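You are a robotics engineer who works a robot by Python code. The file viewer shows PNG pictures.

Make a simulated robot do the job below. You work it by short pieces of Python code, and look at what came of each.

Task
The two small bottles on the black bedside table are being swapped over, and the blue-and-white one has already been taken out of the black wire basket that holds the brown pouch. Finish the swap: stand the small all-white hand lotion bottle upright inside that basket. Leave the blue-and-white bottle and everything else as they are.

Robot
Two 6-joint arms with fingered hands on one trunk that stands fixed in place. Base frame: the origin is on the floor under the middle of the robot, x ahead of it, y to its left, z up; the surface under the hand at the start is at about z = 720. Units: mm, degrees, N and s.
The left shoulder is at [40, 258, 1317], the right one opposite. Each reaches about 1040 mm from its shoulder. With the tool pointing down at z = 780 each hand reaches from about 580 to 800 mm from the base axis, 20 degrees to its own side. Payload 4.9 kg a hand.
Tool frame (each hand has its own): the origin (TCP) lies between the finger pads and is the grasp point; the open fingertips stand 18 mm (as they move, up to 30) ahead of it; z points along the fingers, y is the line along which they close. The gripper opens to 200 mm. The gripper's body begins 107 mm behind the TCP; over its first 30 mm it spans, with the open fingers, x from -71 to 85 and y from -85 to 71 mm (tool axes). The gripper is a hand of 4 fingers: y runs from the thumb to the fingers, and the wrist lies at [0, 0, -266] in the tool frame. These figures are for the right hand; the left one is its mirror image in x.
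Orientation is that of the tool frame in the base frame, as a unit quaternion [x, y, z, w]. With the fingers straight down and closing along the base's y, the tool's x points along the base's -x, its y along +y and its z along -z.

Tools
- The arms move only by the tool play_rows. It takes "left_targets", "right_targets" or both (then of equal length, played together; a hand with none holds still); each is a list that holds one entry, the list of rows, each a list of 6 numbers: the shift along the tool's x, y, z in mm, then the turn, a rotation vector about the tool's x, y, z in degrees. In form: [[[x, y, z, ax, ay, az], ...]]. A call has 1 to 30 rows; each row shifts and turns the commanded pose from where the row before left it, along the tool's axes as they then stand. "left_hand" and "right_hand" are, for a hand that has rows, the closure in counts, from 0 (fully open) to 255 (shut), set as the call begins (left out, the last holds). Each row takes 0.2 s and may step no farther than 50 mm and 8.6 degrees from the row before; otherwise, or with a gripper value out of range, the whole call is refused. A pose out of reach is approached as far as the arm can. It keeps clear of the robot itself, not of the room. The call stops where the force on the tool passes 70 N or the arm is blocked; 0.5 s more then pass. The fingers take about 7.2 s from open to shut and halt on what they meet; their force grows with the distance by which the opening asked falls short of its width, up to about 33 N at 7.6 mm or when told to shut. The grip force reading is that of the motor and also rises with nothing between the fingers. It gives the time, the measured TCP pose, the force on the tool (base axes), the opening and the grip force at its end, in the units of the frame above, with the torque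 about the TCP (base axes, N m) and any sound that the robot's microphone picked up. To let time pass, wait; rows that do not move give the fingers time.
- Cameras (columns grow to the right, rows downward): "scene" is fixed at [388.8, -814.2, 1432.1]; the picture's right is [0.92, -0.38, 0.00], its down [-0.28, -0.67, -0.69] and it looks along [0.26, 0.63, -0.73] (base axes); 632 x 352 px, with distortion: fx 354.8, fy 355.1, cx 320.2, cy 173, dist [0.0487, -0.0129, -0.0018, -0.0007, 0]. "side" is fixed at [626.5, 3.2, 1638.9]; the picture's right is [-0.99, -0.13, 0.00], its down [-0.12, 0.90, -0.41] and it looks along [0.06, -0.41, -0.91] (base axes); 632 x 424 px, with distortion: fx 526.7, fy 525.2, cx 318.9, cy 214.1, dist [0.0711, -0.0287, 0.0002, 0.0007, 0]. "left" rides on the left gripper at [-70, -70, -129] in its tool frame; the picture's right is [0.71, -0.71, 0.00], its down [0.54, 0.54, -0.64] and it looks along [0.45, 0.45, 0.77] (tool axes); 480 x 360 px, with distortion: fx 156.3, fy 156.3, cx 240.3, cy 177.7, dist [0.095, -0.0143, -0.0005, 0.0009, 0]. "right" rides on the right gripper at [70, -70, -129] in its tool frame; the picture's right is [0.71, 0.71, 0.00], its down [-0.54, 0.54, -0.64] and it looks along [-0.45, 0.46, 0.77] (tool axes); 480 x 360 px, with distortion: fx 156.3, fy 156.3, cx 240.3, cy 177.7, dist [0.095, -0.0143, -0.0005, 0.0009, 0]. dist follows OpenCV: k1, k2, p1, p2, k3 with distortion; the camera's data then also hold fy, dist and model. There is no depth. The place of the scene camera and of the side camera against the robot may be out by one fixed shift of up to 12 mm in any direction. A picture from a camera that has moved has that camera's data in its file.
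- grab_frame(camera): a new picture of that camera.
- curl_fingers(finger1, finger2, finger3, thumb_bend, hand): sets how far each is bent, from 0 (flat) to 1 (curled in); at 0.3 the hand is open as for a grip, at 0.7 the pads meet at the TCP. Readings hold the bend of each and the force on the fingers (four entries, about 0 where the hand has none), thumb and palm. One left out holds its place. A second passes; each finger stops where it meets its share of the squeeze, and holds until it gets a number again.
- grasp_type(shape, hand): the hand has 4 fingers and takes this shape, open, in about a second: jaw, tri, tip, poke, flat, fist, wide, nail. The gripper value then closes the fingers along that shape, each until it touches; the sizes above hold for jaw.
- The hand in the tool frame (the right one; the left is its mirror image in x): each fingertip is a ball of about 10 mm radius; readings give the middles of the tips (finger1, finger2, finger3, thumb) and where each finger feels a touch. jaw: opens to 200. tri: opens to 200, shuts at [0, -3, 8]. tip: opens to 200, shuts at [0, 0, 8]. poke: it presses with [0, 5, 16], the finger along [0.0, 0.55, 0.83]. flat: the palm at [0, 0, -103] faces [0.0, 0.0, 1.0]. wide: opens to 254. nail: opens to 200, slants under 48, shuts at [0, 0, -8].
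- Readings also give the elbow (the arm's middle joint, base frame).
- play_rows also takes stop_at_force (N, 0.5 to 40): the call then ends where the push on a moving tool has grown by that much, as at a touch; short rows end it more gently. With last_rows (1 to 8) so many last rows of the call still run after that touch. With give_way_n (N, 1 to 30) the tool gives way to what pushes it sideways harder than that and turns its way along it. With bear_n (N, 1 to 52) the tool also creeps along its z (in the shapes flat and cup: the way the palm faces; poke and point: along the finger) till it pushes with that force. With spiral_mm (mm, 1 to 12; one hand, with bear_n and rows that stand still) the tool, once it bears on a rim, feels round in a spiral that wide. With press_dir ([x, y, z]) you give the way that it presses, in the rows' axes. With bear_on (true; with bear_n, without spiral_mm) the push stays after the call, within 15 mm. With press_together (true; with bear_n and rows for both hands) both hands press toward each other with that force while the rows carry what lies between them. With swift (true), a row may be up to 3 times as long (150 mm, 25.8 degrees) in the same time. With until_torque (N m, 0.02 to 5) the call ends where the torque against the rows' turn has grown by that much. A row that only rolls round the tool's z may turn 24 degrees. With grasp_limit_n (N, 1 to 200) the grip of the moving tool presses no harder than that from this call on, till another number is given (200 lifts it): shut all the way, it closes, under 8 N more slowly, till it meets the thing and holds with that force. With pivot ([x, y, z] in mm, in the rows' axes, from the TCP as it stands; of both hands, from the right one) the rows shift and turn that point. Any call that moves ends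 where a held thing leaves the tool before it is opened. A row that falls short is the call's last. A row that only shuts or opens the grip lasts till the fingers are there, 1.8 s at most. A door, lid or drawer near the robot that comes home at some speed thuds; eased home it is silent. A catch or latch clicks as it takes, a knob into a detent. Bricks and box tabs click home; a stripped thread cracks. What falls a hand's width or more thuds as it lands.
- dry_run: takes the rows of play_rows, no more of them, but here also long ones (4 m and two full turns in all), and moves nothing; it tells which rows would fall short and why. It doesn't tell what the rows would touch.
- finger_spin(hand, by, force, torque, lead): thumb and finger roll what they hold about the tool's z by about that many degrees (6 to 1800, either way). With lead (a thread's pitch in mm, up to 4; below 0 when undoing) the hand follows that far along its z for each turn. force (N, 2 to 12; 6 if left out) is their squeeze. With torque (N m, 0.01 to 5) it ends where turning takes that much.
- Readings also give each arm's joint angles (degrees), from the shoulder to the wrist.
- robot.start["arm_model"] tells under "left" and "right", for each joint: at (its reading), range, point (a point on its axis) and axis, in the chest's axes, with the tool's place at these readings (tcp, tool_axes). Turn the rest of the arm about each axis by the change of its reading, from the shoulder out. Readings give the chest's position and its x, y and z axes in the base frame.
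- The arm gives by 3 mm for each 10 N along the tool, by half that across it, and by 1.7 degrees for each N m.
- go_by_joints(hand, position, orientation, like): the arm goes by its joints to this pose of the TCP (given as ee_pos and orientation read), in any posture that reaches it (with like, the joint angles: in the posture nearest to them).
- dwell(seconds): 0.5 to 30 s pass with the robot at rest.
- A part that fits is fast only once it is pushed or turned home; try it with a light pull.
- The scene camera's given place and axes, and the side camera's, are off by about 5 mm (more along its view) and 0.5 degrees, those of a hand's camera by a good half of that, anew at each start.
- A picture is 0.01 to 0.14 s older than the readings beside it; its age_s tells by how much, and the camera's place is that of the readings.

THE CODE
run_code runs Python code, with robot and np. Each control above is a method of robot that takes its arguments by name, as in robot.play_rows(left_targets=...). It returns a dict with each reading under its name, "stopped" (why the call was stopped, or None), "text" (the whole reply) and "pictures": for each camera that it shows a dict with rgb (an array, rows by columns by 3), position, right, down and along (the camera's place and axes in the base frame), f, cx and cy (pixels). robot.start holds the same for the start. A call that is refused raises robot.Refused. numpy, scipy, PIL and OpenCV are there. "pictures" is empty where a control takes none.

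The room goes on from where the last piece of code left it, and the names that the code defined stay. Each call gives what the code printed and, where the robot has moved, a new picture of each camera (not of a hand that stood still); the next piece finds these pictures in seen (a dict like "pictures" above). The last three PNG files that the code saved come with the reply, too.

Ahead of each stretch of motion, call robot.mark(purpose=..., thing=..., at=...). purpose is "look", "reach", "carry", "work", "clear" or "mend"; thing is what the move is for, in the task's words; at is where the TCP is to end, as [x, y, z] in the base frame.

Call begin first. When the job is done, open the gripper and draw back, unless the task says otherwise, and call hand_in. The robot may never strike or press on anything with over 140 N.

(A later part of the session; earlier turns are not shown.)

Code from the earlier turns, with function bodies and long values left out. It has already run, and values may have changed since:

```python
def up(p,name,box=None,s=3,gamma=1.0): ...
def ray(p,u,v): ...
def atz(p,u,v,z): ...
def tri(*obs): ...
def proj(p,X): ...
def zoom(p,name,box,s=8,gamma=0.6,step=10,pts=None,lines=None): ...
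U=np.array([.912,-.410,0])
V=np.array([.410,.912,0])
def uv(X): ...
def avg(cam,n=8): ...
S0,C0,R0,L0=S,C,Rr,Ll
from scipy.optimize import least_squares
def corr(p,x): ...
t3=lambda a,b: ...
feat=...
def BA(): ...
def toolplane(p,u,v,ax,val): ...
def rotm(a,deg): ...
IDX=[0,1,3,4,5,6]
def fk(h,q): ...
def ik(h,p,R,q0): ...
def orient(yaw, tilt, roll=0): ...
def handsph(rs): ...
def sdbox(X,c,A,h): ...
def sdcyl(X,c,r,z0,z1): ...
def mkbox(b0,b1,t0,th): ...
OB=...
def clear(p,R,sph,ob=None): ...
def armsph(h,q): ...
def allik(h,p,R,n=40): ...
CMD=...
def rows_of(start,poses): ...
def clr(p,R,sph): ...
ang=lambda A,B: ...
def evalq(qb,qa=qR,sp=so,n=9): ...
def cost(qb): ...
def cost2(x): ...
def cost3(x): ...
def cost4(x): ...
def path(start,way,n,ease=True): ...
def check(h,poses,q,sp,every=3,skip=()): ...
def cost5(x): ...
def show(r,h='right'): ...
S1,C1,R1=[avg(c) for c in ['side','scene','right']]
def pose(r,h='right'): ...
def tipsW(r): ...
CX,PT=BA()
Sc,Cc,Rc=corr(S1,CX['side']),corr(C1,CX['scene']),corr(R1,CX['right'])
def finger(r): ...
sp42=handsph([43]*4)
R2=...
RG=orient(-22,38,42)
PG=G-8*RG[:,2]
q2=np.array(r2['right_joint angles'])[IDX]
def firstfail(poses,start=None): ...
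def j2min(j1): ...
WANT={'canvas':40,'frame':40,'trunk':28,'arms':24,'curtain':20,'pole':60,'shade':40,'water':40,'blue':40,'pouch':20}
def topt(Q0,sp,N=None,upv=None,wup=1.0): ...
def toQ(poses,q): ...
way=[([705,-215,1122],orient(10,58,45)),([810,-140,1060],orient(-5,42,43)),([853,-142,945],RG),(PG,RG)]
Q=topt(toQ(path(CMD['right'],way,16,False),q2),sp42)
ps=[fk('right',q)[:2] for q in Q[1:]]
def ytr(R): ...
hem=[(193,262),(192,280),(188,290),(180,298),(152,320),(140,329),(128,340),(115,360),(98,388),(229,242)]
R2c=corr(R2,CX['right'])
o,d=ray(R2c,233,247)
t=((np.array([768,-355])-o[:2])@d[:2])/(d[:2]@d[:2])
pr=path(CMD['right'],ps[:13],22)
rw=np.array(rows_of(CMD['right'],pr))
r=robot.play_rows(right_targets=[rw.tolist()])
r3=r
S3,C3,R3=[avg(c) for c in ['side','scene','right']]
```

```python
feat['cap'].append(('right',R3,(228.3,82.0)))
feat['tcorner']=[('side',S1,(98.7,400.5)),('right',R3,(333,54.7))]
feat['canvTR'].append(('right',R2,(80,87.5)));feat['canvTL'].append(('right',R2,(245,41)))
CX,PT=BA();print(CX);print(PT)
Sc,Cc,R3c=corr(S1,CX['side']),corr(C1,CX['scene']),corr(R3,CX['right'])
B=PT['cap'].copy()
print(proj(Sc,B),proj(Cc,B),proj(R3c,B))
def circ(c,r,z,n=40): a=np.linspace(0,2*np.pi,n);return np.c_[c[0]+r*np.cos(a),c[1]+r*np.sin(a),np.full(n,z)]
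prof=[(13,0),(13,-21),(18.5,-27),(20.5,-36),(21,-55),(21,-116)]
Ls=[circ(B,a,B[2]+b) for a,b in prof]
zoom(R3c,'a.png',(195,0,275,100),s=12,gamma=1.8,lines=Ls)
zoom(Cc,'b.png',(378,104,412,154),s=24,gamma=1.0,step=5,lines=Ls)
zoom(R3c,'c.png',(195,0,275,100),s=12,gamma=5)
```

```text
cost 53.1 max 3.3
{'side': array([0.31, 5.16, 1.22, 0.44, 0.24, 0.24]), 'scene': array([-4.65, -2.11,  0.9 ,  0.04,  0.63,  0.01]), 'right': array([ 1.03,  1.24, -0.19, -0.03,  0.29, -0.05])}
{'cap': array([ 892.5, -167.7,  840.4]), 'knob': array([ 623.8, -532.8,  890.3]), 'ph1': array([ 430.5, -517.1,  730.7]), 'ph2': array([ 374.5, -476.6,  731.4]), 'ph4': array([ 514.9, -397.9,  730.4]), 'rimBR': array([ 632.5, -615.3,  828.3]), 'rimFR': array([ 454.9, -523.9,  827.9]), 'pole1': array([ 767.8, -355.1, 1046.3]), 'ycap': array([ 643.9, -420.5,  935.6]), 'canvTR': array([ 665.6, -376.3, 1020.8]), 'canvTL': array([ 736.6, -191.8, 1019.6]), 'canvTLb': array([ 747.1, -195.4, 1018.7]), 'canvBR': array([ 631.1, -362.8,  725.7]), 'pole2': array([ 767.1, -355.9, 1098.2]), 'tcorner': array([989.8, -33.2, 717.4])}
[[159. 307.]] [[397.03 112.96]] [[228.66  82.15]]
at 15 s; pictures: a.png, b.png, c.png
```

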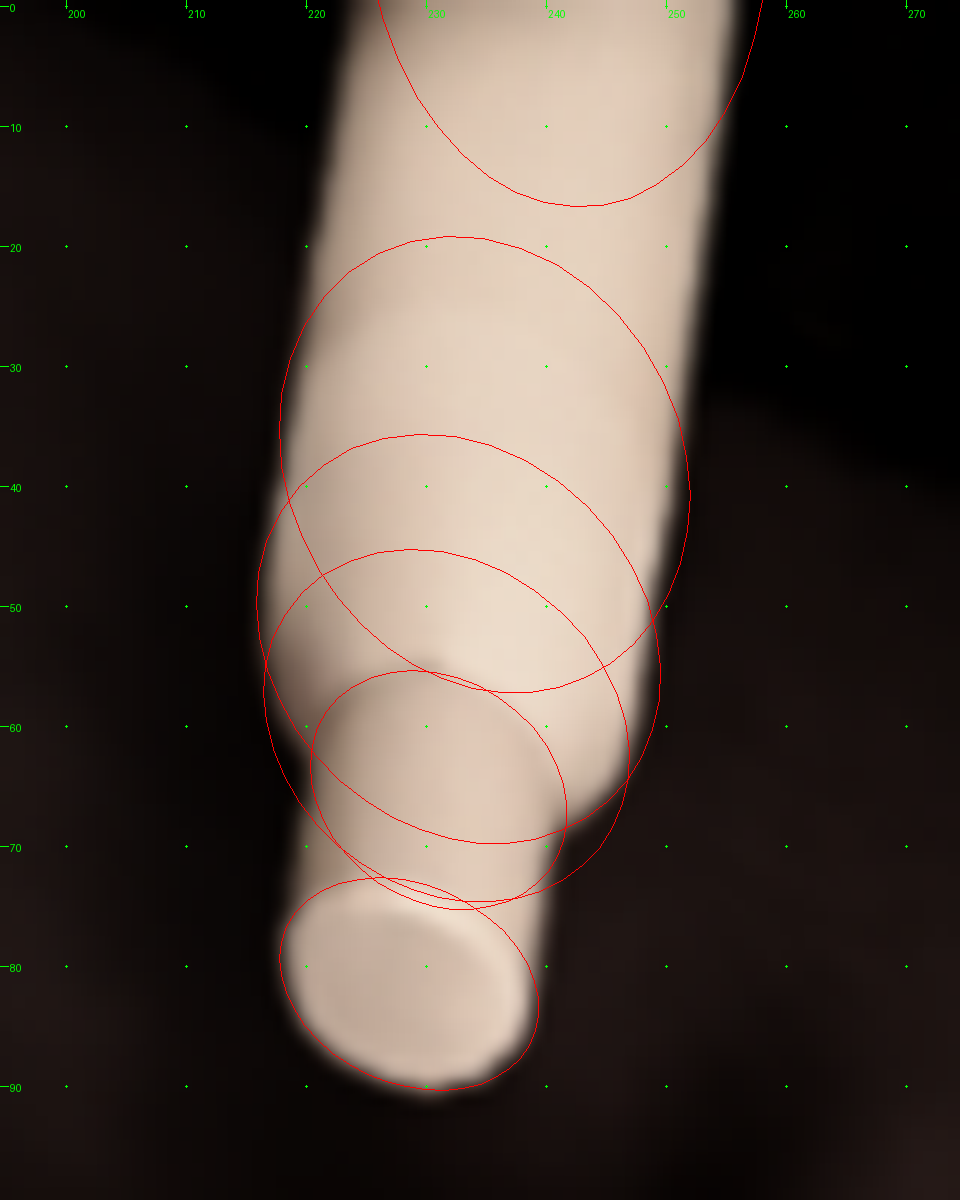

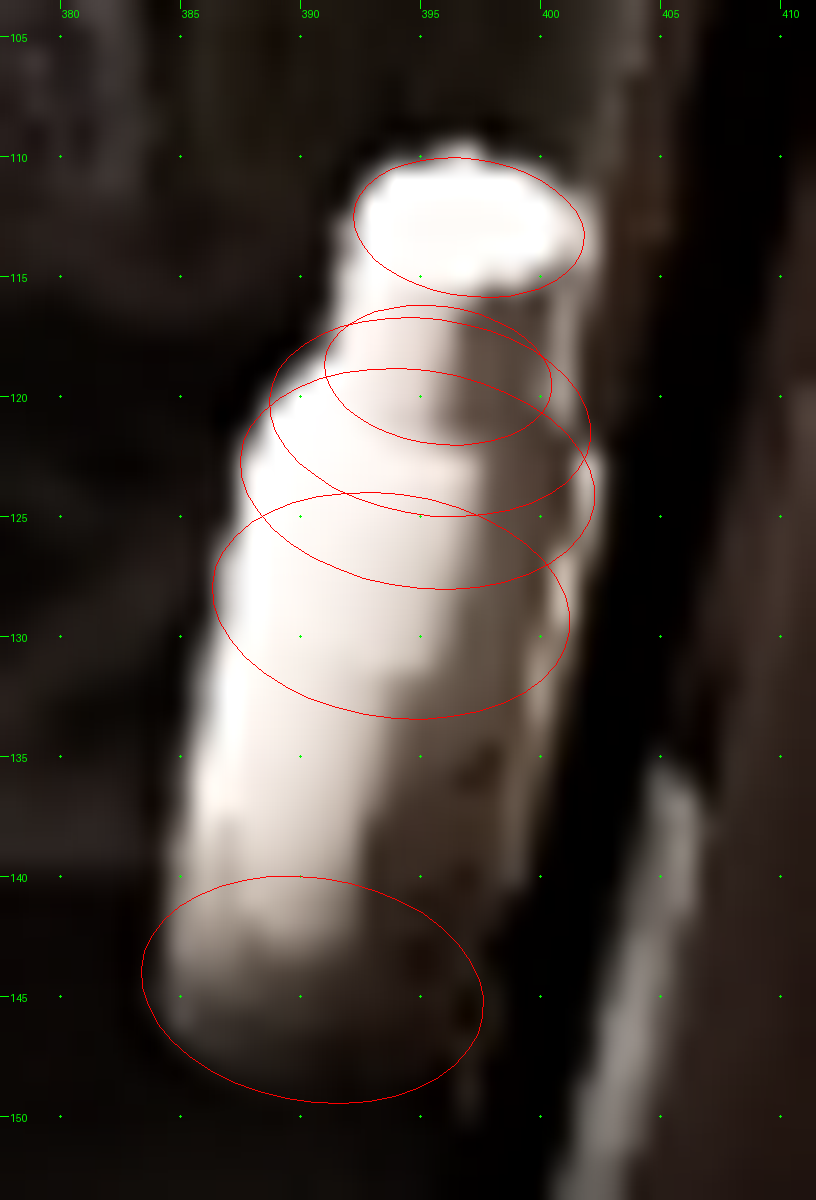

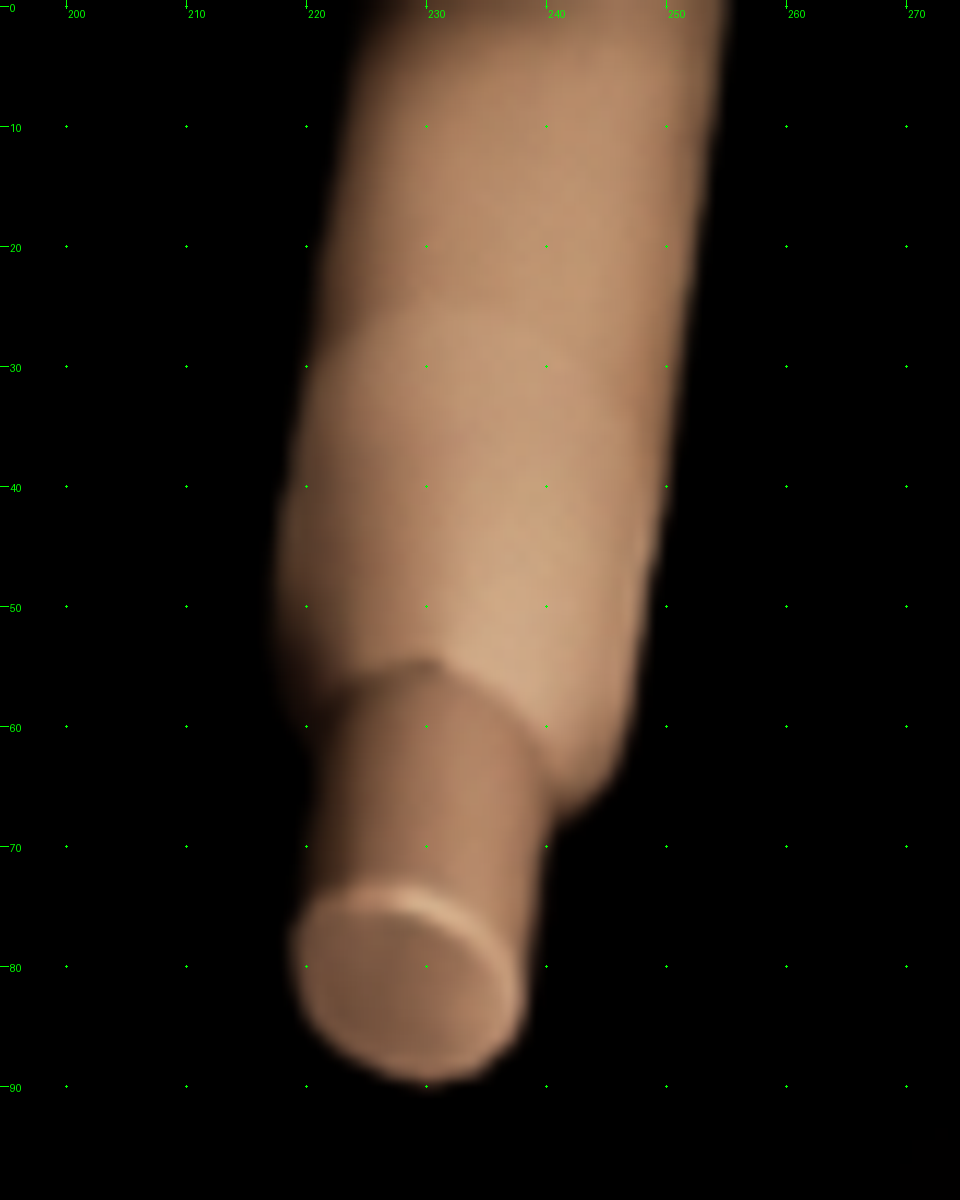

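```python
del feat['tcorner'];feat['canvTR'].pop();feat['canvTL'].pop()
CX,PT=BA();print(CX);print(PT)
Sc,Cc,R3c=corr(S1,CX['side']),corr(C1,CX['scene']),corr(R3,CX['right']);B=PT['cap'].copy()
print('pot',[atz(Sc,*q,722) for q in [(242.5,372),(253,346)]])
for z in [830,850]: print(z,[atz(Sc,*q,z)[:2] for q in [(211.5,345),(220,327),(234,332.5),(227,351)]],'arms',[atz(Sc,*q,z-20)[:2] for q in [(215.5,360.5),(233,324)]])
q3=np.array(r3['right_joint angles'])[IDX];sp40=handsph([40]*4)
for yaw in [-19,-21,-23]:
    f=np.array([np.cos(np.radians(yaw)),np.sin(np.radians(yaw)),0]);G=B-[0,0,19.5]-3.8*f
    for tilt in np.arange(24,50,.5):
        R=orient(yaw,tilt,45);p=G-8*R[:,2];w=p-266*R[:,2];d=np.linalg.norm(w-[40,-258.1,1317])
        if d<769: break
    for roll in [42,45]:
        R=orient(yaw,tilt,roll)
        q,e=ik('right',p,R,q3);c=clear(p,R,sp40);ca=clear(np.zeros(3),np.eye(3),armsph('right',q))
        print(yaw,tilt,roll,round(d),q.round(),round(e,1),{k:v for k,v in c.items() if v<60},ca['canvas'])
zoom(S1,'a.png',(200,310,262,380),s=18,gamma=1.2,step=5)
zoom(C3,'b.png',(310,0,440,160),s=8,gamma=.6)
```

```text
cost 34.0 max 2.1
{'side': array([3.08, 2.35, 0.87, 0.22, 0.04, 0.25]), 'scene': array([-5.56, -1.7 ,  2.78,  0.02,  0.74,  0.02]), 'right': array([ 1.75,  0.63,  2.  , -0.03,  0.11,  0.12])}
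{'cap': array([ 893.6, -167.5,  839.8]), 'knob': array([ 624.3, -532.4,  888.9]), 'ph1': array([ 431.4, -516.6,  729.1]), 'ph2': array([ 375.6, -476. ,  730. ]), 'ph4': array([ 515.8, -397.6,  728.8]), 'rimBR': array([ 633.1, -614.9,  826.8]), 'rimFR': array([ 455.5, -523.6,  826.6]), 'pole1': array([ 767.7, -355.8, 1045.6]), 'ycap': array([ 644.2, -420.6,  934.6]), 'canvTR': array([ 664.7, -378.4, 1019.2]), 'canvTL': array([ 736.8, -192.8, 1018. ]), 'canvTLb': array([ 747.2, -196.2, 1017.7]), 'canvBR': array([ 631.7, -362.1,  725. ]), 'pole2': array([ 766.8, -356.7, 1097.4])}
pot [array([ 767.06, -102.8 ,  722.  ]), array([ 757.58, -146.85,  722.  ])]
830 [array([ 803.77, -122.66]), array([ 796.85, -150.71]), array([ 774.05, -145.18]), array([ 778.9 , -116.89])] arms [array([ 797.15, -103.89]), array([ 781.98, -161.7 ])]
850 [array([ 799.29, -119.51]), array([ 792.55, -146.86]), array([ 770.31, -141.47]), array([ 775.04, -113.88])] arms [array([ 792.94, -101.26]), array([ 778.15, -157.68])]
-19 34.0 42 768 [ 57. -11.  23. -10. -61.   6.] 0.0 {'canvas': 15.0, 'frame': 39.0, 'trunk': 15.0, 'arms': 15.0, 'curtain': 3.0} 26.0
-19 34.0 45 768 [ 57. -11.  23. -10. -61.   9.] 0.0 {'canvas': 15.0, 'frame': 42.0, 'trunk': 18.0, 'arms': 11.0, 'curtain': 3.0} 26.0
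-21 35.0 42 769 [ 57. -11.  23. -13. -60.   9.] 0.0 {'canvas': 20.0, 'frame': 42.0, 'trunk': 18.0, 'arms': 11.0, 'curtain': 4.0} 31.0
-21 35.0 45 769 [ 57. -11.  23. -13. -60.  12.] 0.0 {'canvas': 20.0, 'frame': 46.0, 'trunk': 17.0, 'arms': 8.0, 'curtain': 5.0} 31.0
-23 36.5 42 769 [ 56. -12.  23. -16. -60.  13.] 0.0 {'canvas': 26.0, 'frame': 46.0, 'trunk': 16.0, 'arms': 7.0, 'curtain': 7.0} 37.0
-23 36.5 45 769 [ 56. -12.  23. -16. -60.  16.] 0.0 {'canvas': 26.0, 'frame': 50.0, 'trunk': 13.0, 'arms': 4.0, 'curtain': 8.0} 37.0
at 15 s; pictures: a.png, b.png
```

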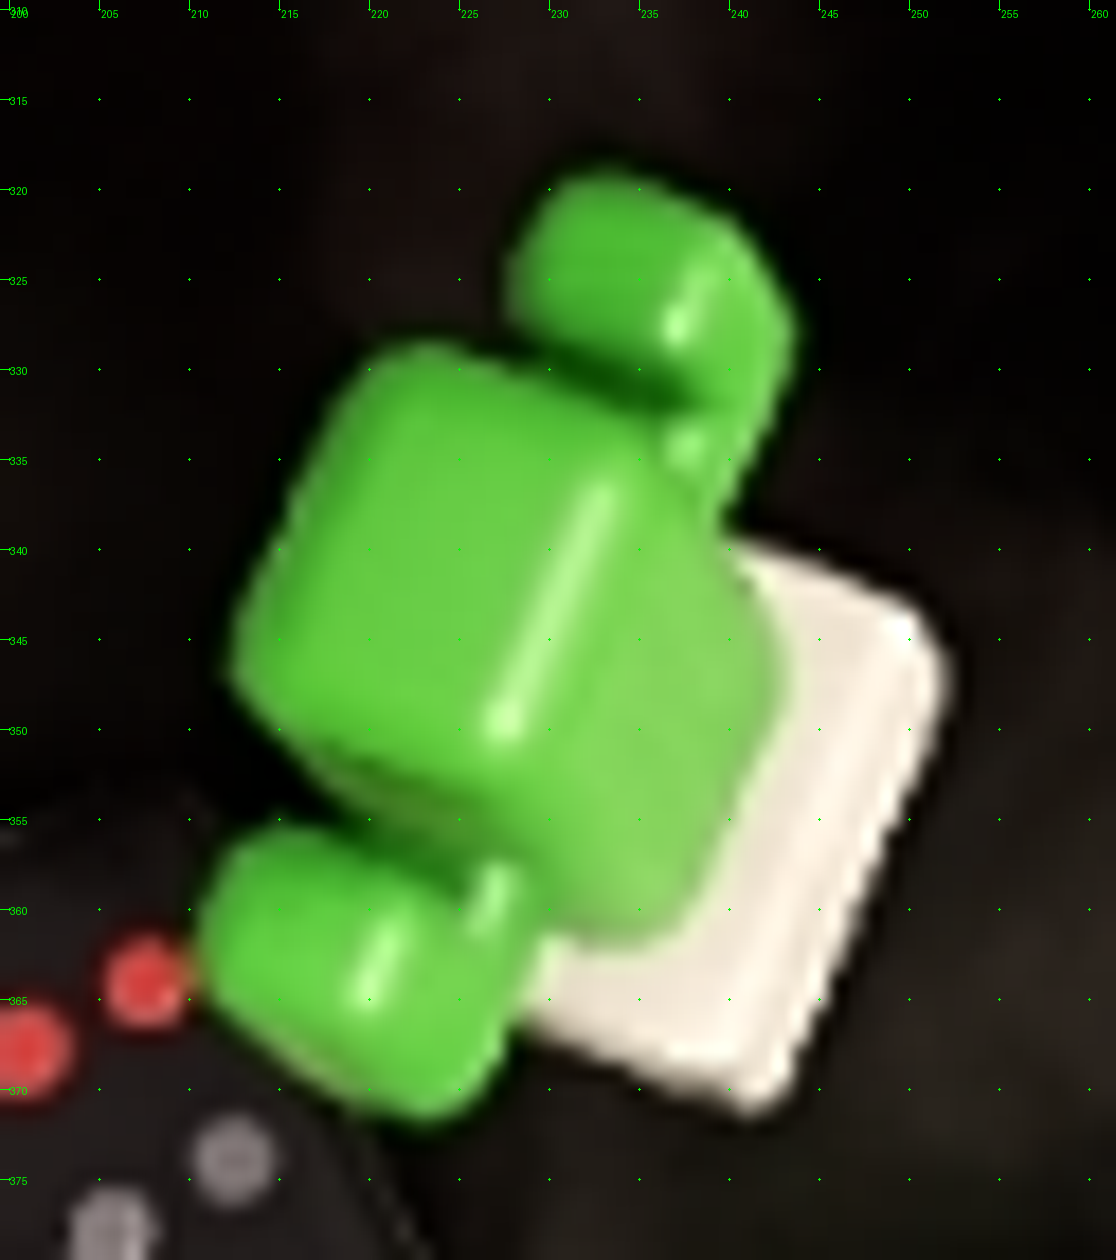

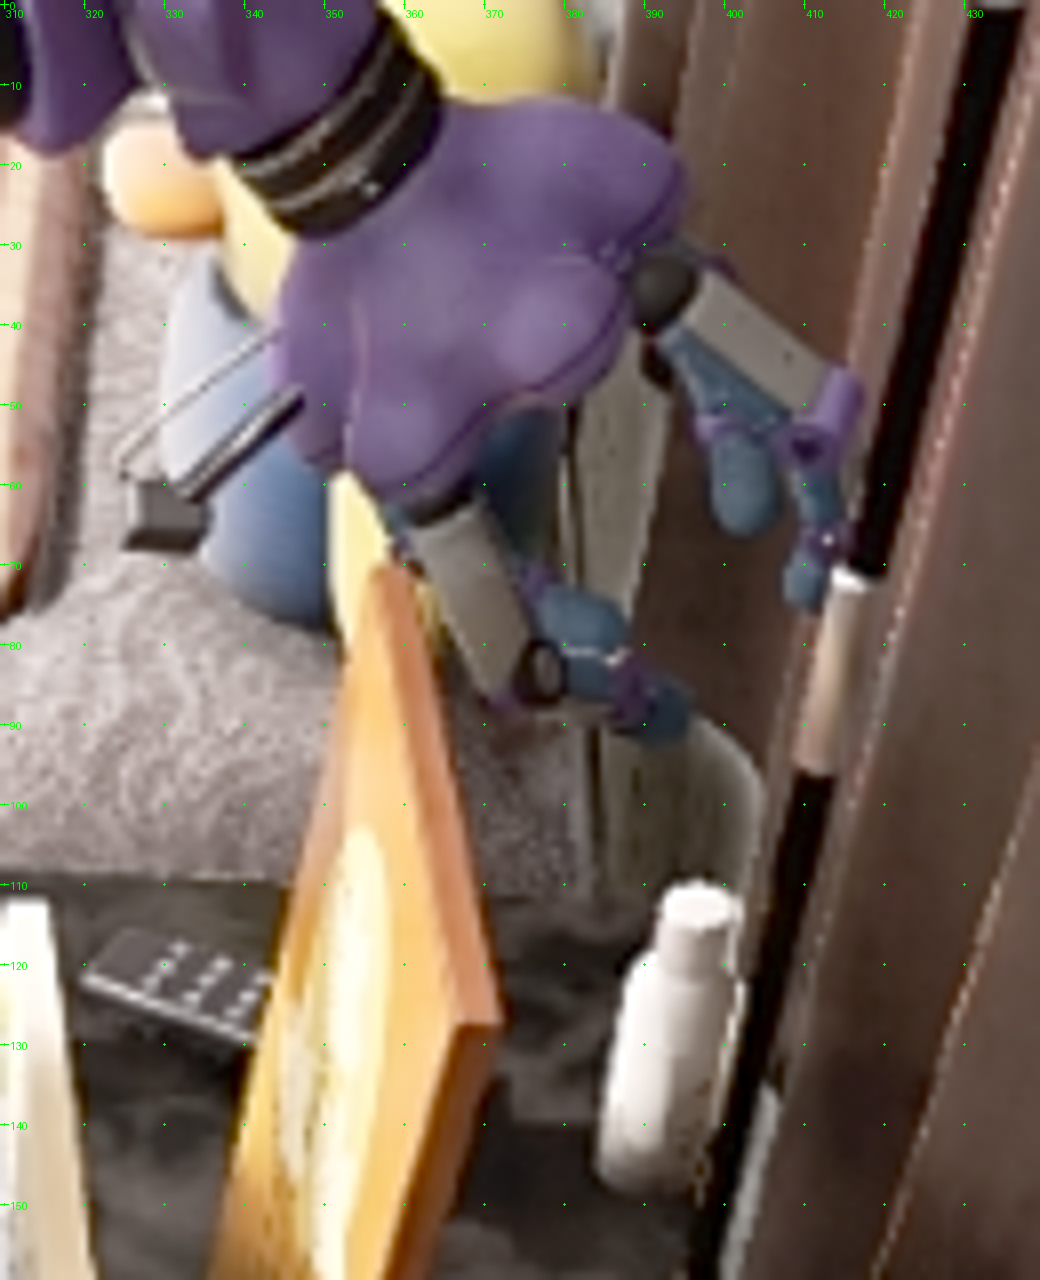

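```python
print(CMD['right'][0],pose(r3)[0],fk('right',q3)[0],ang(CMD['right'][1],pose(r3)[1]))
B=np.array([893.3,-167.8,839.8]);yaw=-22
f=np.array([np.cos(np.radians(yaw)),np.sin(np.radians(yaw)),0]);G=B-[0,0,19.5]-3.6*f
RG=orient(yaw,36,45);PG=G-8*RG[:,2]
CMD['right']=(pose(r3)[0],CMD['right'][1])
OB['bottle']=lambda X:np.minimum(sdcyl(X,B[:2],13,720,840),sdcyl(X,B[:2],19,720,815))
pr=path(CMD['right'],[(PG+[-2,3,55],orient(-23,37,42)),(PG,RG)],14);check('right',pr,q3,sp40,1)
ff=firstfail(pr);print(ff)
if ff[0] is None and min(min(clear(*a,sp40).values()) for a in pr)>=4:
    robot.mark(purpose='reach',thing='small all-white hand lotion bottle',at=[float(v) for v in PG])
    r=robot.play_rows(right_targets=[rows_of(CMD['right'],pr)],right_hand=178,stop_at_force=5);CMD['right']=pr[-1];show(r);r4=r
    S4,C4,R4=[avg(c) for c in ['side','scene','right']]
    Ls=[circ(B,a,B[2]+b) for a,b in [(13,0),(13,-21),(20.5,-116)]]
    print(PG)
    zoom(corr(R4,CX['right']),'a.png',(160,20,320,210),s=7,gamma=1,pts=tipsW(r),lines=Ls)
    zoom(corr(C4,CX['scene']),'b.png',(330,50,430,160),s=11,gamma=.7,pts=tipsW(r),lines=Ls)
```

```text
[ 886.55 -137.18  945.81] [ 887.2 -138.8  945.5] [ 886.88 -138.12  946.33] 0.18141057172958808
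0 [ 887. -141.  942.] [ 50. -16.  48. -11. -77.   1.] e 0.0 dq 1 [('curtain', 22.0), ('canvas', 39.0), ('bottle', 73.0)]
1 [ 886. -144.  936.] [ 50. -15.  47. -11. -77.   2.] e 0.0 dq 1 [('curtain', 20.0), ('canvas', 36.0), ('bottle', 68.0)]
2 [ 886. -147.  929.] [ 50. -15.  47. -10. -76.   3.] e 0.0 dq 1 [('curtain', 18.0), ('canvas', 33.0), ('bottle', 61.0)]
3 [ 885. -151.  920.] [ 50. -15.  46. -10. -76.   4.] e 0.0 dq 1 [('curtain', 16.0), ('canvas', 30.0), ('bottle', 52.0)]
4 [ 884. -155.  910.] [ 50. -14.  45. -10. -75.   6.] e 0.0 dq 2 [('curtain', 14.0), ('canvas', 28.0), ('bottle', 44.0)]
5 [ 884. -159.  899.] [ 51. -14.  43. -10. -74.   8.] e 0.0 dq 2 [('curtain', 12.0), ('canvas', 27.0), ('bottle', 35.0)]
6 [ 884. -161.  888.] [ 51. -13.  41. -10. -73.   9.] e 0.0 dq 2 [('curtain', 11.0), ('bottle', 26.0), ('canvas', 27.0)]
7 [ 884. -162.  876.] [ 52. -13.  38. -10. -71.  11.] e 0.0 dq 2 [('curtain', 10.0), ('bottle', 20.0), ('canvas', 28.0)]
8 [ 884. -163.  865.] [ 52. -13.  36. -11. -69.  11.] e 0.0 dq 2 [('curtain', 9.0), ('bottle', 17.0), ('trunk', 28.0)]
9 [ 884. -164.  855.] [ 53. -12.  34. -12. -67.  12.] e 0.0 dq 2 [('curtain', 8.0), ('bottle', 16.0), ('arms', 24.0)]
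10 [ 884. -164.  845.] [ 53. -12.  31. -12. -65.  13.] e 0.0 dq 3 [('curtain', 8.0), ('bottle', 11.0), ('arms', 17.0)]
11 [ 885. -165.  837.] [ 54. -12.  28. -13. -63.  13.] e 0.0 dq 3 [('curtain', 7.0), ('bottle', 10.0), ('arms', 11.0)]
12 [ 885. -165.  831.] [ 55. -12.  26. -14. -61.  14.] e 0.0 dq 3 [('arms', 7.0), ('curtain', 7.0), ('bottle', 10.0)]
13 [ 886. -165.  827.] [ 56. -12.  24. -14. -60.  14.] e 0.0 dq 2 [('arms', 6.0), ('curtain', 6.0), ('bottle', 10.0)]
(None, 'ok')
stopped None t 19.9
ee_pos [886.0, -162.2, 827.2]
orientation [0.525, 0.793, 0.062, 0.303]
ft_force [0.7, -0.4, 0.2]
wrist_torque [-0.03, 0.0, 0.0]
finger_gap 59.1
grasp_force 0.0
bend [0.58, 0.58, 0.58, 0.58]
finger forces [0.0, 0.0, 0.0, 0.0, 0.0, 0.1]
fingertips [[39.3, 0.2, 8.2], [-0.6, 40.6, 7.4], [-40.1, -0.4, 7.5], [0.2, -39.9, 8.0]]
joint angles [55.9, -11.9, 0.0, 24.0, -14.5, -60.5, 14.3]
[ 885.6  -164.69  826.77]
at 20 s; pictures: scene, right, side, a.png, b.png
```

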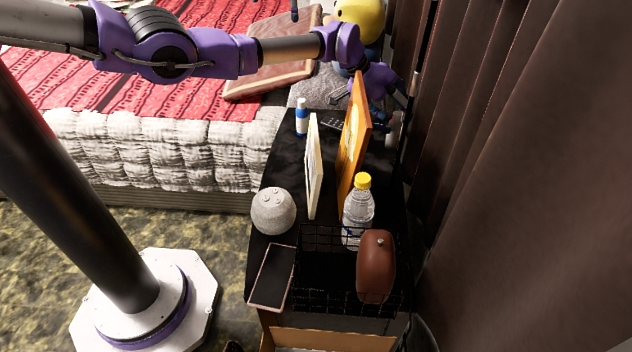

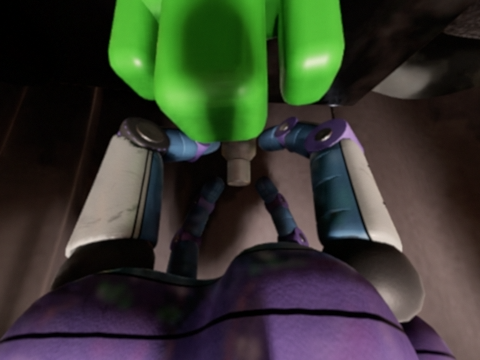

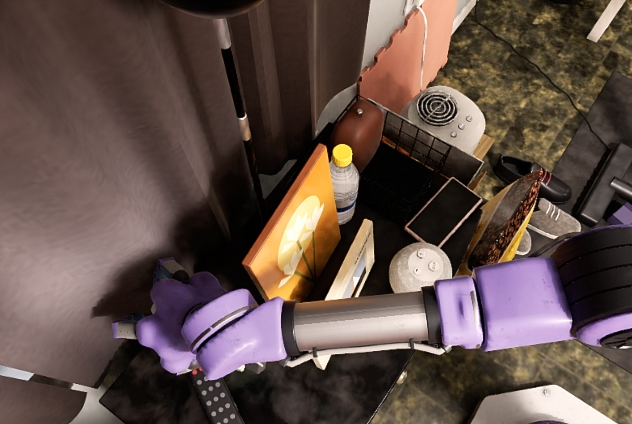

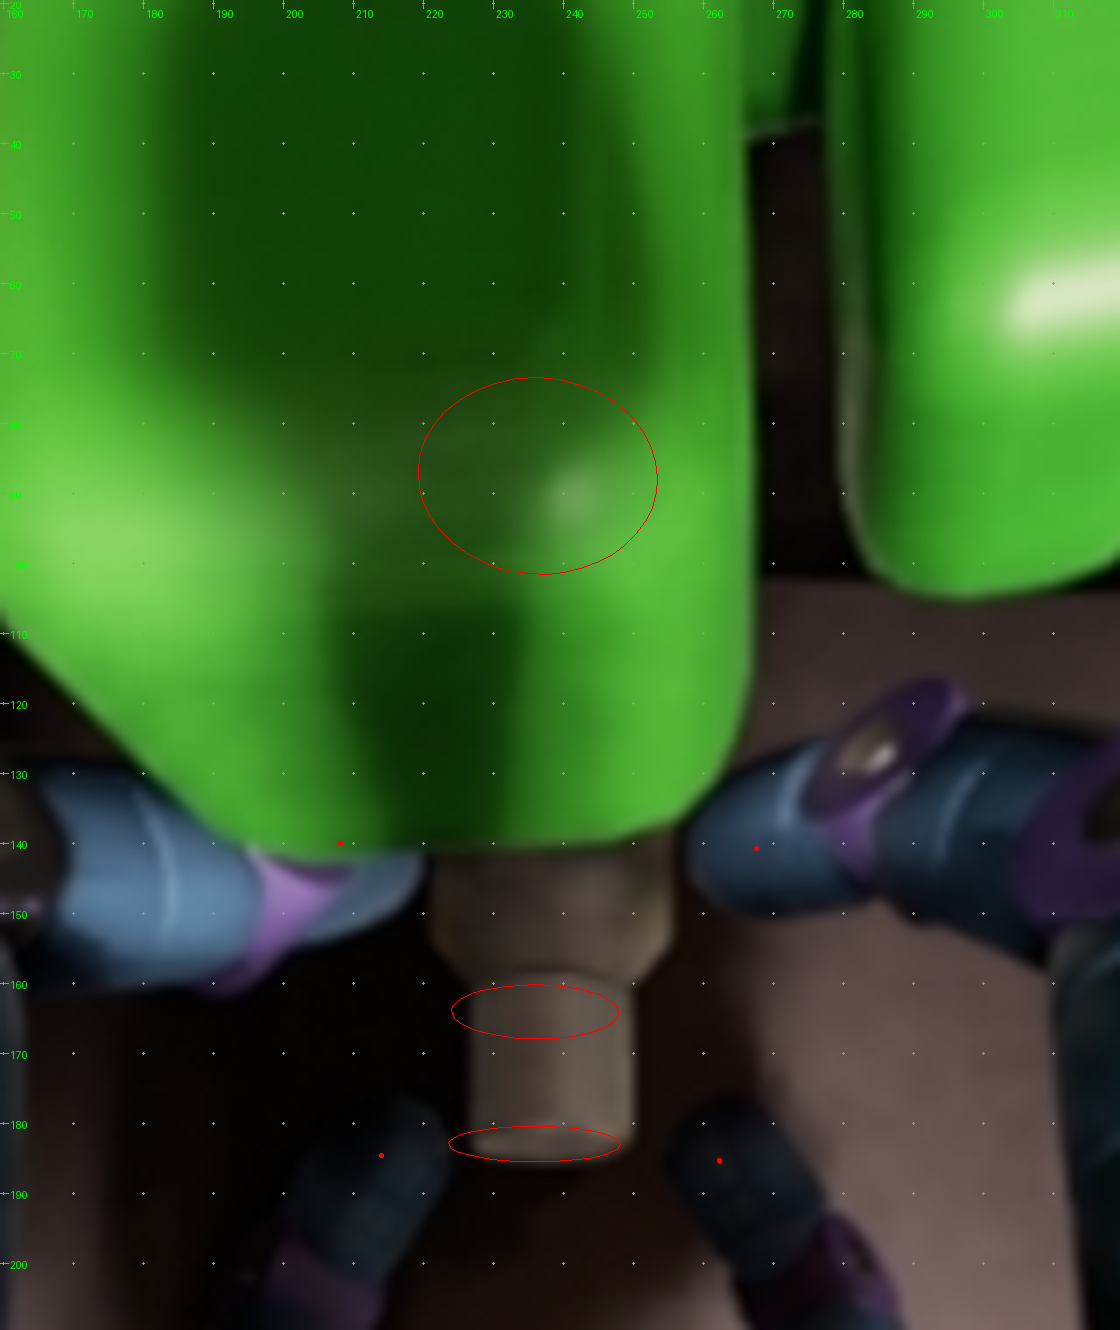

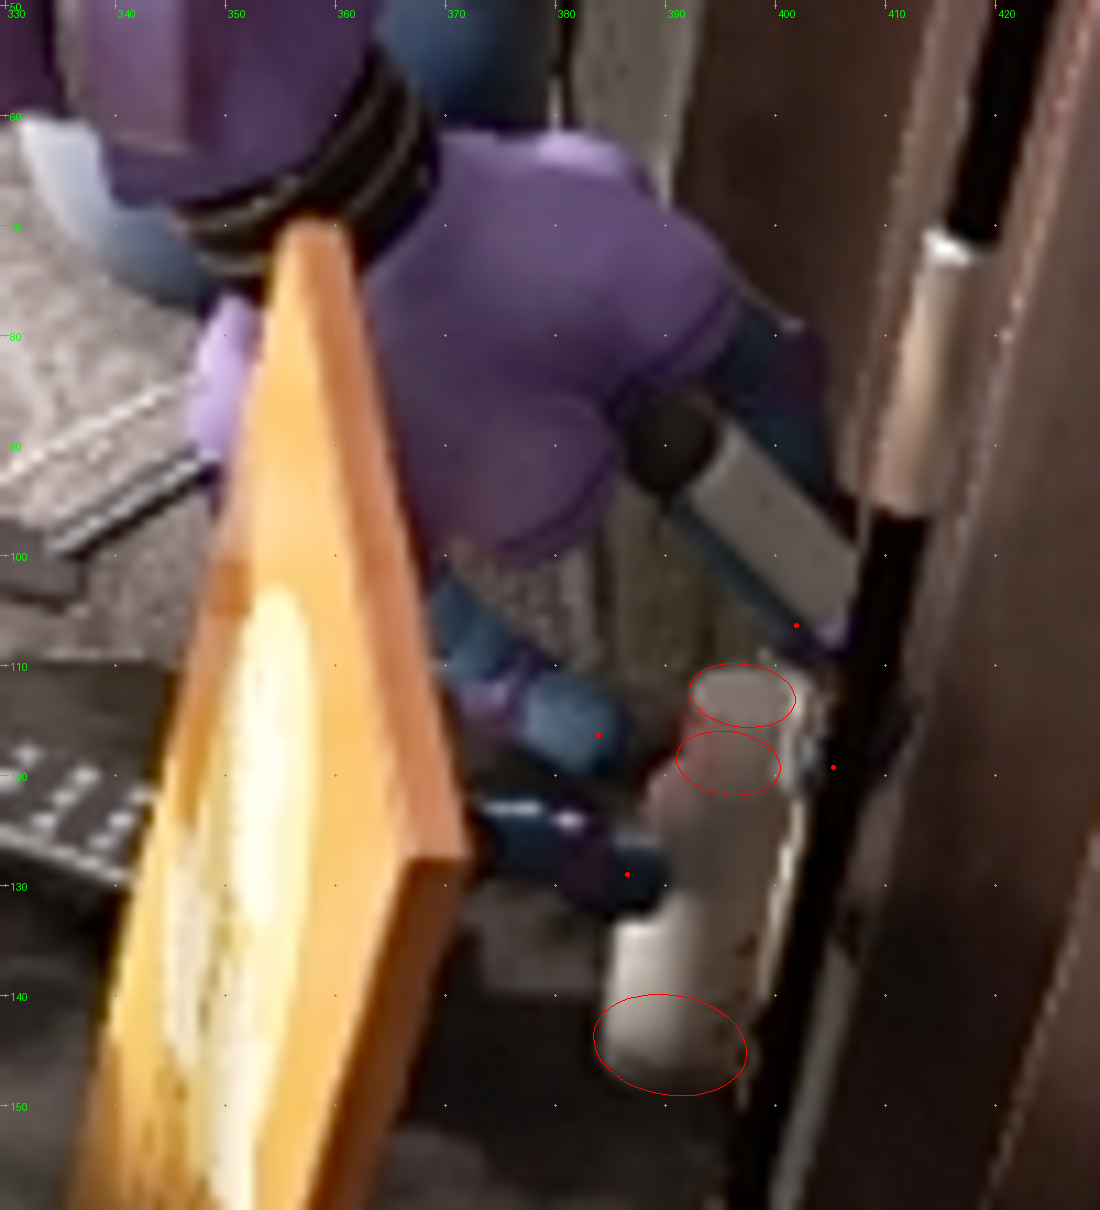

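```python
robot.mark(purpose='reach',thing='small all-white hand lotion bottle',at=[float(v) for v in PG])
r=robot.play_rows(right_targets=[[[0]*6]*2],right_hand=255,grasp_limit_n=10);show(r);r5=r
S5,C5,R5=[avg(c) for c in ['side','scene','right']]
zoom(corr(R5,CX['right']),'a.png',(190,110,290,210),s=11,gamma=.6,pts=tipsW(r),lines=Ls)
zoom(corr(C5,CX['scene']),'b.png',(360,90,420,160),s=16,gamma=.7,pts=tipsW(r),lines=Ls)
print(tipsW(r))
```

```text
stopped None t 21.8
ee_pos [884.2, -163.0, 828.7]
orientation [0.524, 0.794, 0.062, 0.302]
ft_force [-0.4, 0.4, 2.7]
wrist_torque [0.03, 0.11, -0.01]
finger_gap 25.8
grasp_force 10.1
bend [0.66, 0.64, 0.65, 0.65]
finger forces [7.0, 8.5, 9.2, 0.0, 6.8, 0.0]
fingertips [[22.5, 0.0, 7.6], [1.7, 23.6, 7.6], [-22.8, -1.4, 7.3], [0.0, -17.8, 6.2]]
joint angles [55.7, -11.8, 0.0, 24.7, -13.9, -61.1, 14.0]
right_touch [[20.2, -0.6, 18.1], [-1.9, 18.5, 7.1], [-17.7, 1.1, 6.3], [0.9, -19.4, 17.8]]
[[ 882.3  -145.09  813.22]
 [ 906.63 -152.72  831.63]
 [ 893.18 -185.04  831.66]
 [ 873.43 -172.24  816.29]]
at 22 s; pictures: scene, right, side, a.png, b.png
```

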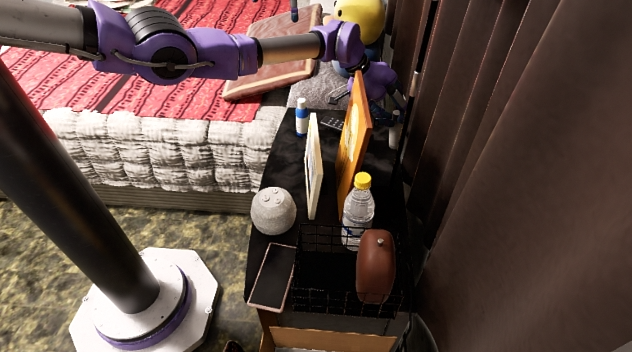

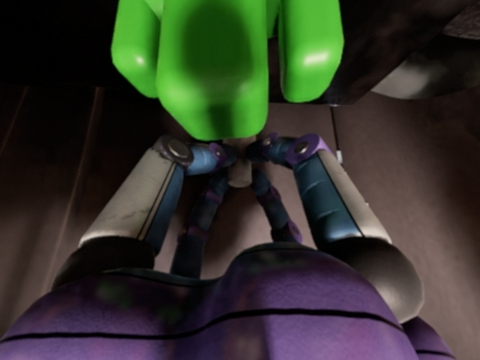

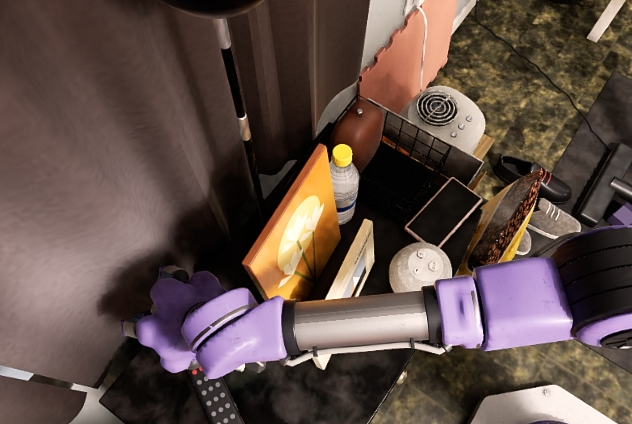

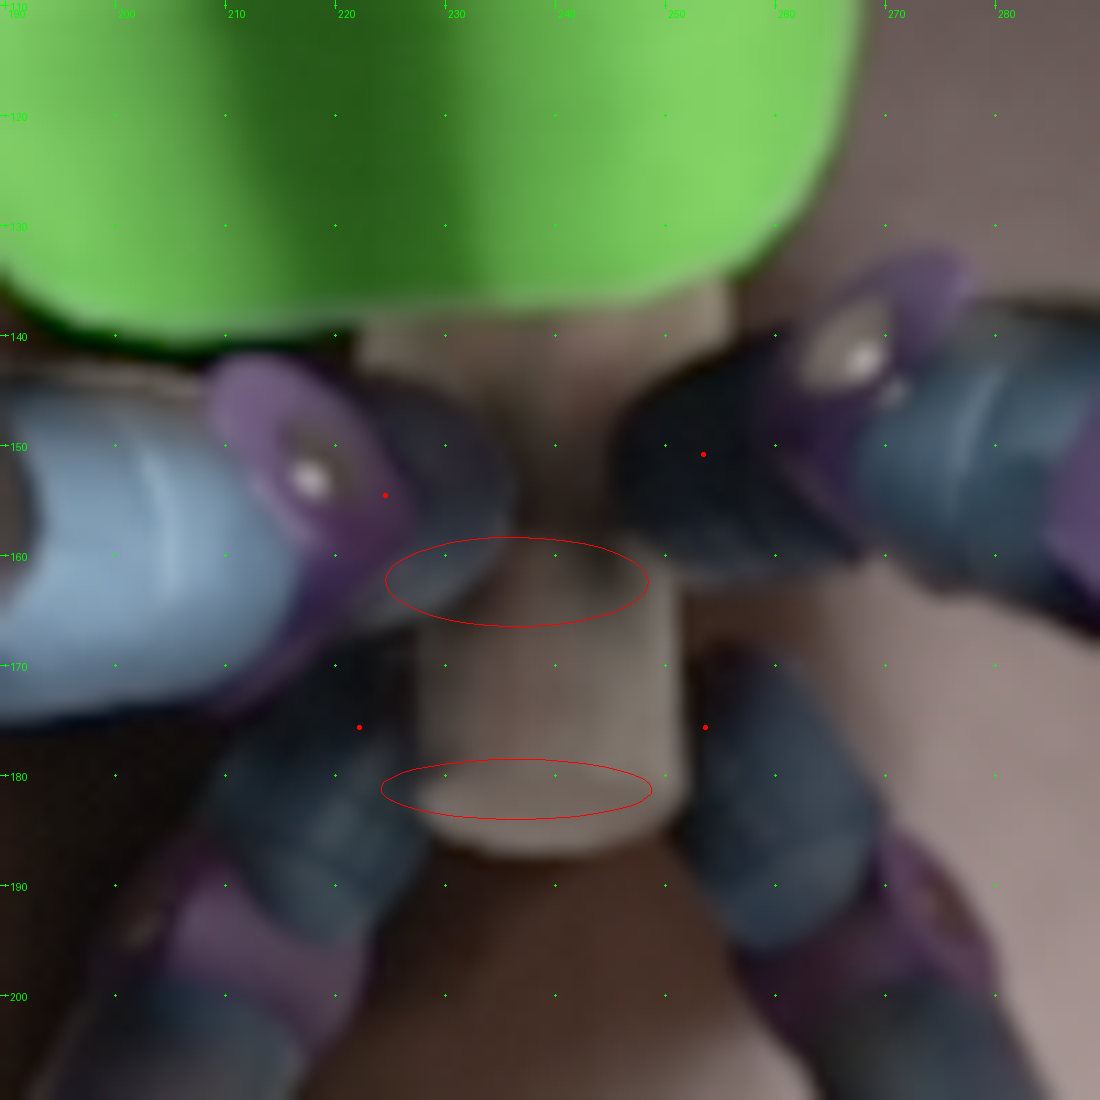

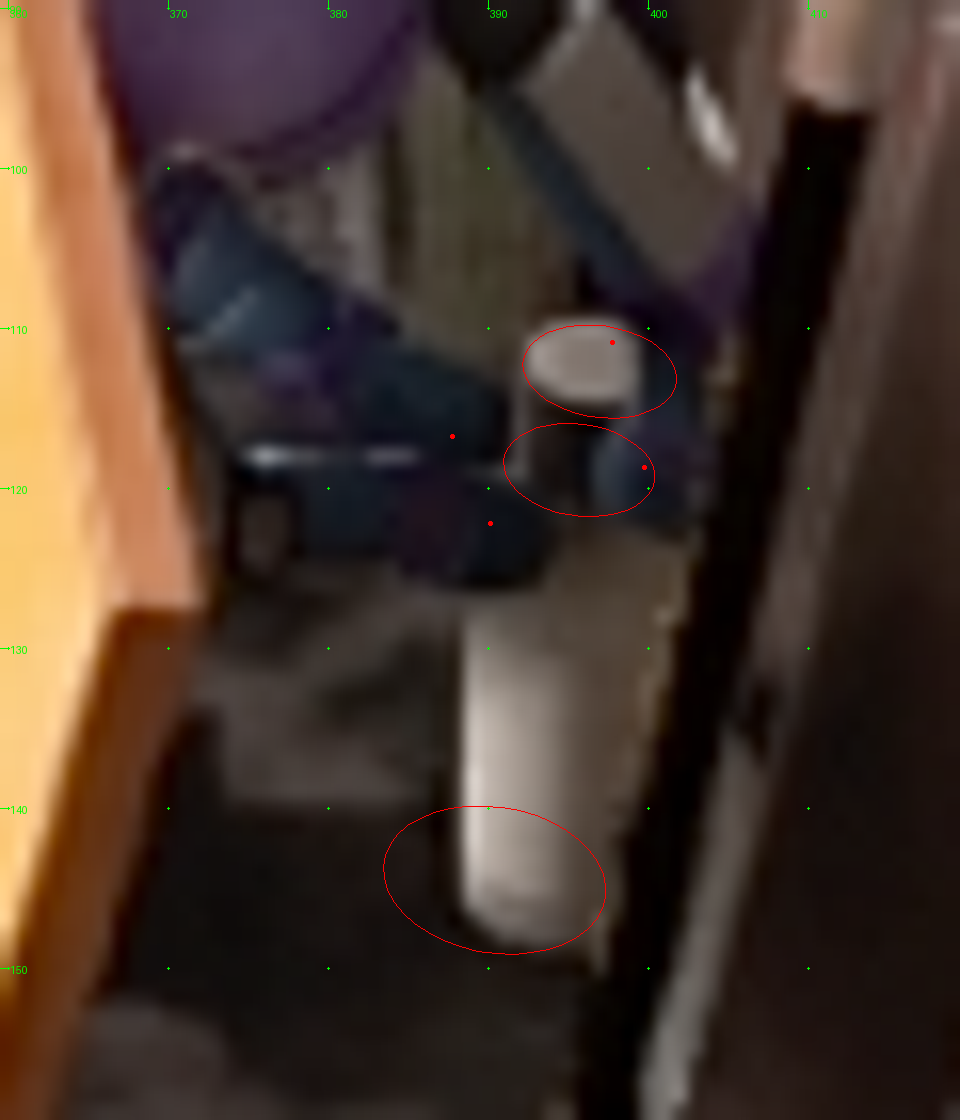

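```python
O=PT['rimFR'].copy();ub=PT['rimBR']-O;ub[2]=0;print(np.linalg.norm(ub));ub/=np.linalg.norm(ub);vb=np.cross([0,0,1],ub);O[2]=0
Ab=np.stack([ub,vb,[0,0,1]],1);bk=lambda X:((np.array(X)-O)@Ab).round(1)
R0c=corr(R0,CX['right']);R1c=corr(R1,CX['right'])
print('FL',bk(tri((Sc,410.7,202.5),(Cc,299,223.5),(R0c,305.5,149.5))[0]))
print('pouch',[bk(atz(Cc,355.5,270,z)) for z in (770,800,830)],bk(atz(Cc,359,243,850)),[bk(atz(Sc,378.5,140,z)) for z in (800,830)])
print('floor',bk(tri((Cc,293,311),(Sc,438,173))[0]),[bk(atz(Cc,340,252.5,z)) for z in (722,728)],[bk(atz(Sc,400,153,z)) for z in (722,728)])
Wb=139
def walls(X):
    Y=(X-O)@Ab;d2=np.minimum.reduce([np.hypot(np.abs(Y[:,0]-a),np.maximum(0,np.abs(Y[:,1]-Wb/2)-Wb/2)) for a in (0,200)]+[np.hypot(np.abs(Y[:,1]-a),np.maximum(0,np.abs(Y[:,0]-100)-100)) for a in (0,Wb)])
    return np.hypot(d2,np.maximum(0,Y[:,2]-827))-2
OB['basket']=walls;WANT['basket']=15
OB['pouch']=lambda X:sdbox(X,O+Ab@[155,70,805],Ab,np.array([34,62,80])-15)-15
OB.pop('bottle',None)
def withbottle(r_,tilt):
    dn=orient(0,tilt,45).T@[0,0,-1];c=np.array([0,0,8.])+orient(0,tilt,45).T@[3,0,0]
    return np.vstack([handsph([r_]*4),[[*(c+dn*s),22] for s in (15,35,55,72,84)]])
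for yaw in [-72,-50,-27,-5,18]:
    bst=None
    for a in range(50,96,5):
        for b in range(50,91,5):
            R=orient(yaw,28,45);g=O+Ab@[a,b,824];c=clear(g-8*R[:,2],R,withbottle(35,28),{k:OB[k] for k in ['basket','pouch','water','canvas','frame']})
            if bst is None or min(c.values())>bst[0]: bst=(min(c.values()),a,b,c,ik('right',g-8*R[:,2],R,[-11,42,114,44,-87,25]))
    print(yaw,bst)
```

```text
199.69338997573257
FL [  0.7 138.4 828.2]
pouch [array([120.4,  73.8, 770. ]), array([118. ,  57.5, 800. ]), array([115.6,  41.2, 830. ])] [120.6  86.9 850. ] [array([119.8,  46.9, 800. ]), array([112.2,  64.8, 830. ])]
floor [  1.    0.2 724.4] [array([ 89. , 140.7, 722. ]), array([ 88.9, 137. , 728. ])] [array([ 87.8,   2. , 722. ]), array([ 86.6,   5.5, 728. ])]
-72 (-8.0, 70, 50, {'basket': -8.0, 'pouch': -7.0, 'water': 24.0, 'canvas': 83.0, 'frame': 76.0}, (array([   6.49,   23.44,  101.07,   38.97, -122.06,   67.56]), np.float64(3.3708030353309644e-13)))
-50 (-5.0, 75, 50, {'basket': -4.0, 'pouch': -5.0, 'water': 42.0, 'canvas': 105.0, 'frame': 92.0}, (array([  -0.37,   32.27,  106.15,   43.48, -106.69,   45.3 ]), np.float64(8.151447346035657e-12)))
-27 (4.0, 75, 65, {'basket': 4.0, 'pouch': 8.0, 'water': 22.0, 'canvas': 96.0, 'frame': 102.0}, (array([ -5.79,  41.18, 108.35,  50.66, -90.99,  21.95]), np.float64(1.9977013281365021e-13)))
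-5 (-4.0, 75, 70, {'basket': -4.0, 'pouch': -4.0, 'water': 26.0, 'canvas': 93.0, 'frame': 101.0}, (array([ -9.8 ,  51.21, 106.67,  62.24, -75.78,  -3.77]), np.float64(3.809715891838587e-13)))
18 (-8.0, 70, 70, {'basket': -8.0, 'pouch': -8.0, 'water': 42.0, 'canvas': 104.0, 'frame': 102.0}, (array([-11.18,  58.07, 101.77,  79.59, -67.47, -36.  ]), np.float64(4.080539123766922e-13)))
at 22 s; pictures: none, as the robot has not moved
```

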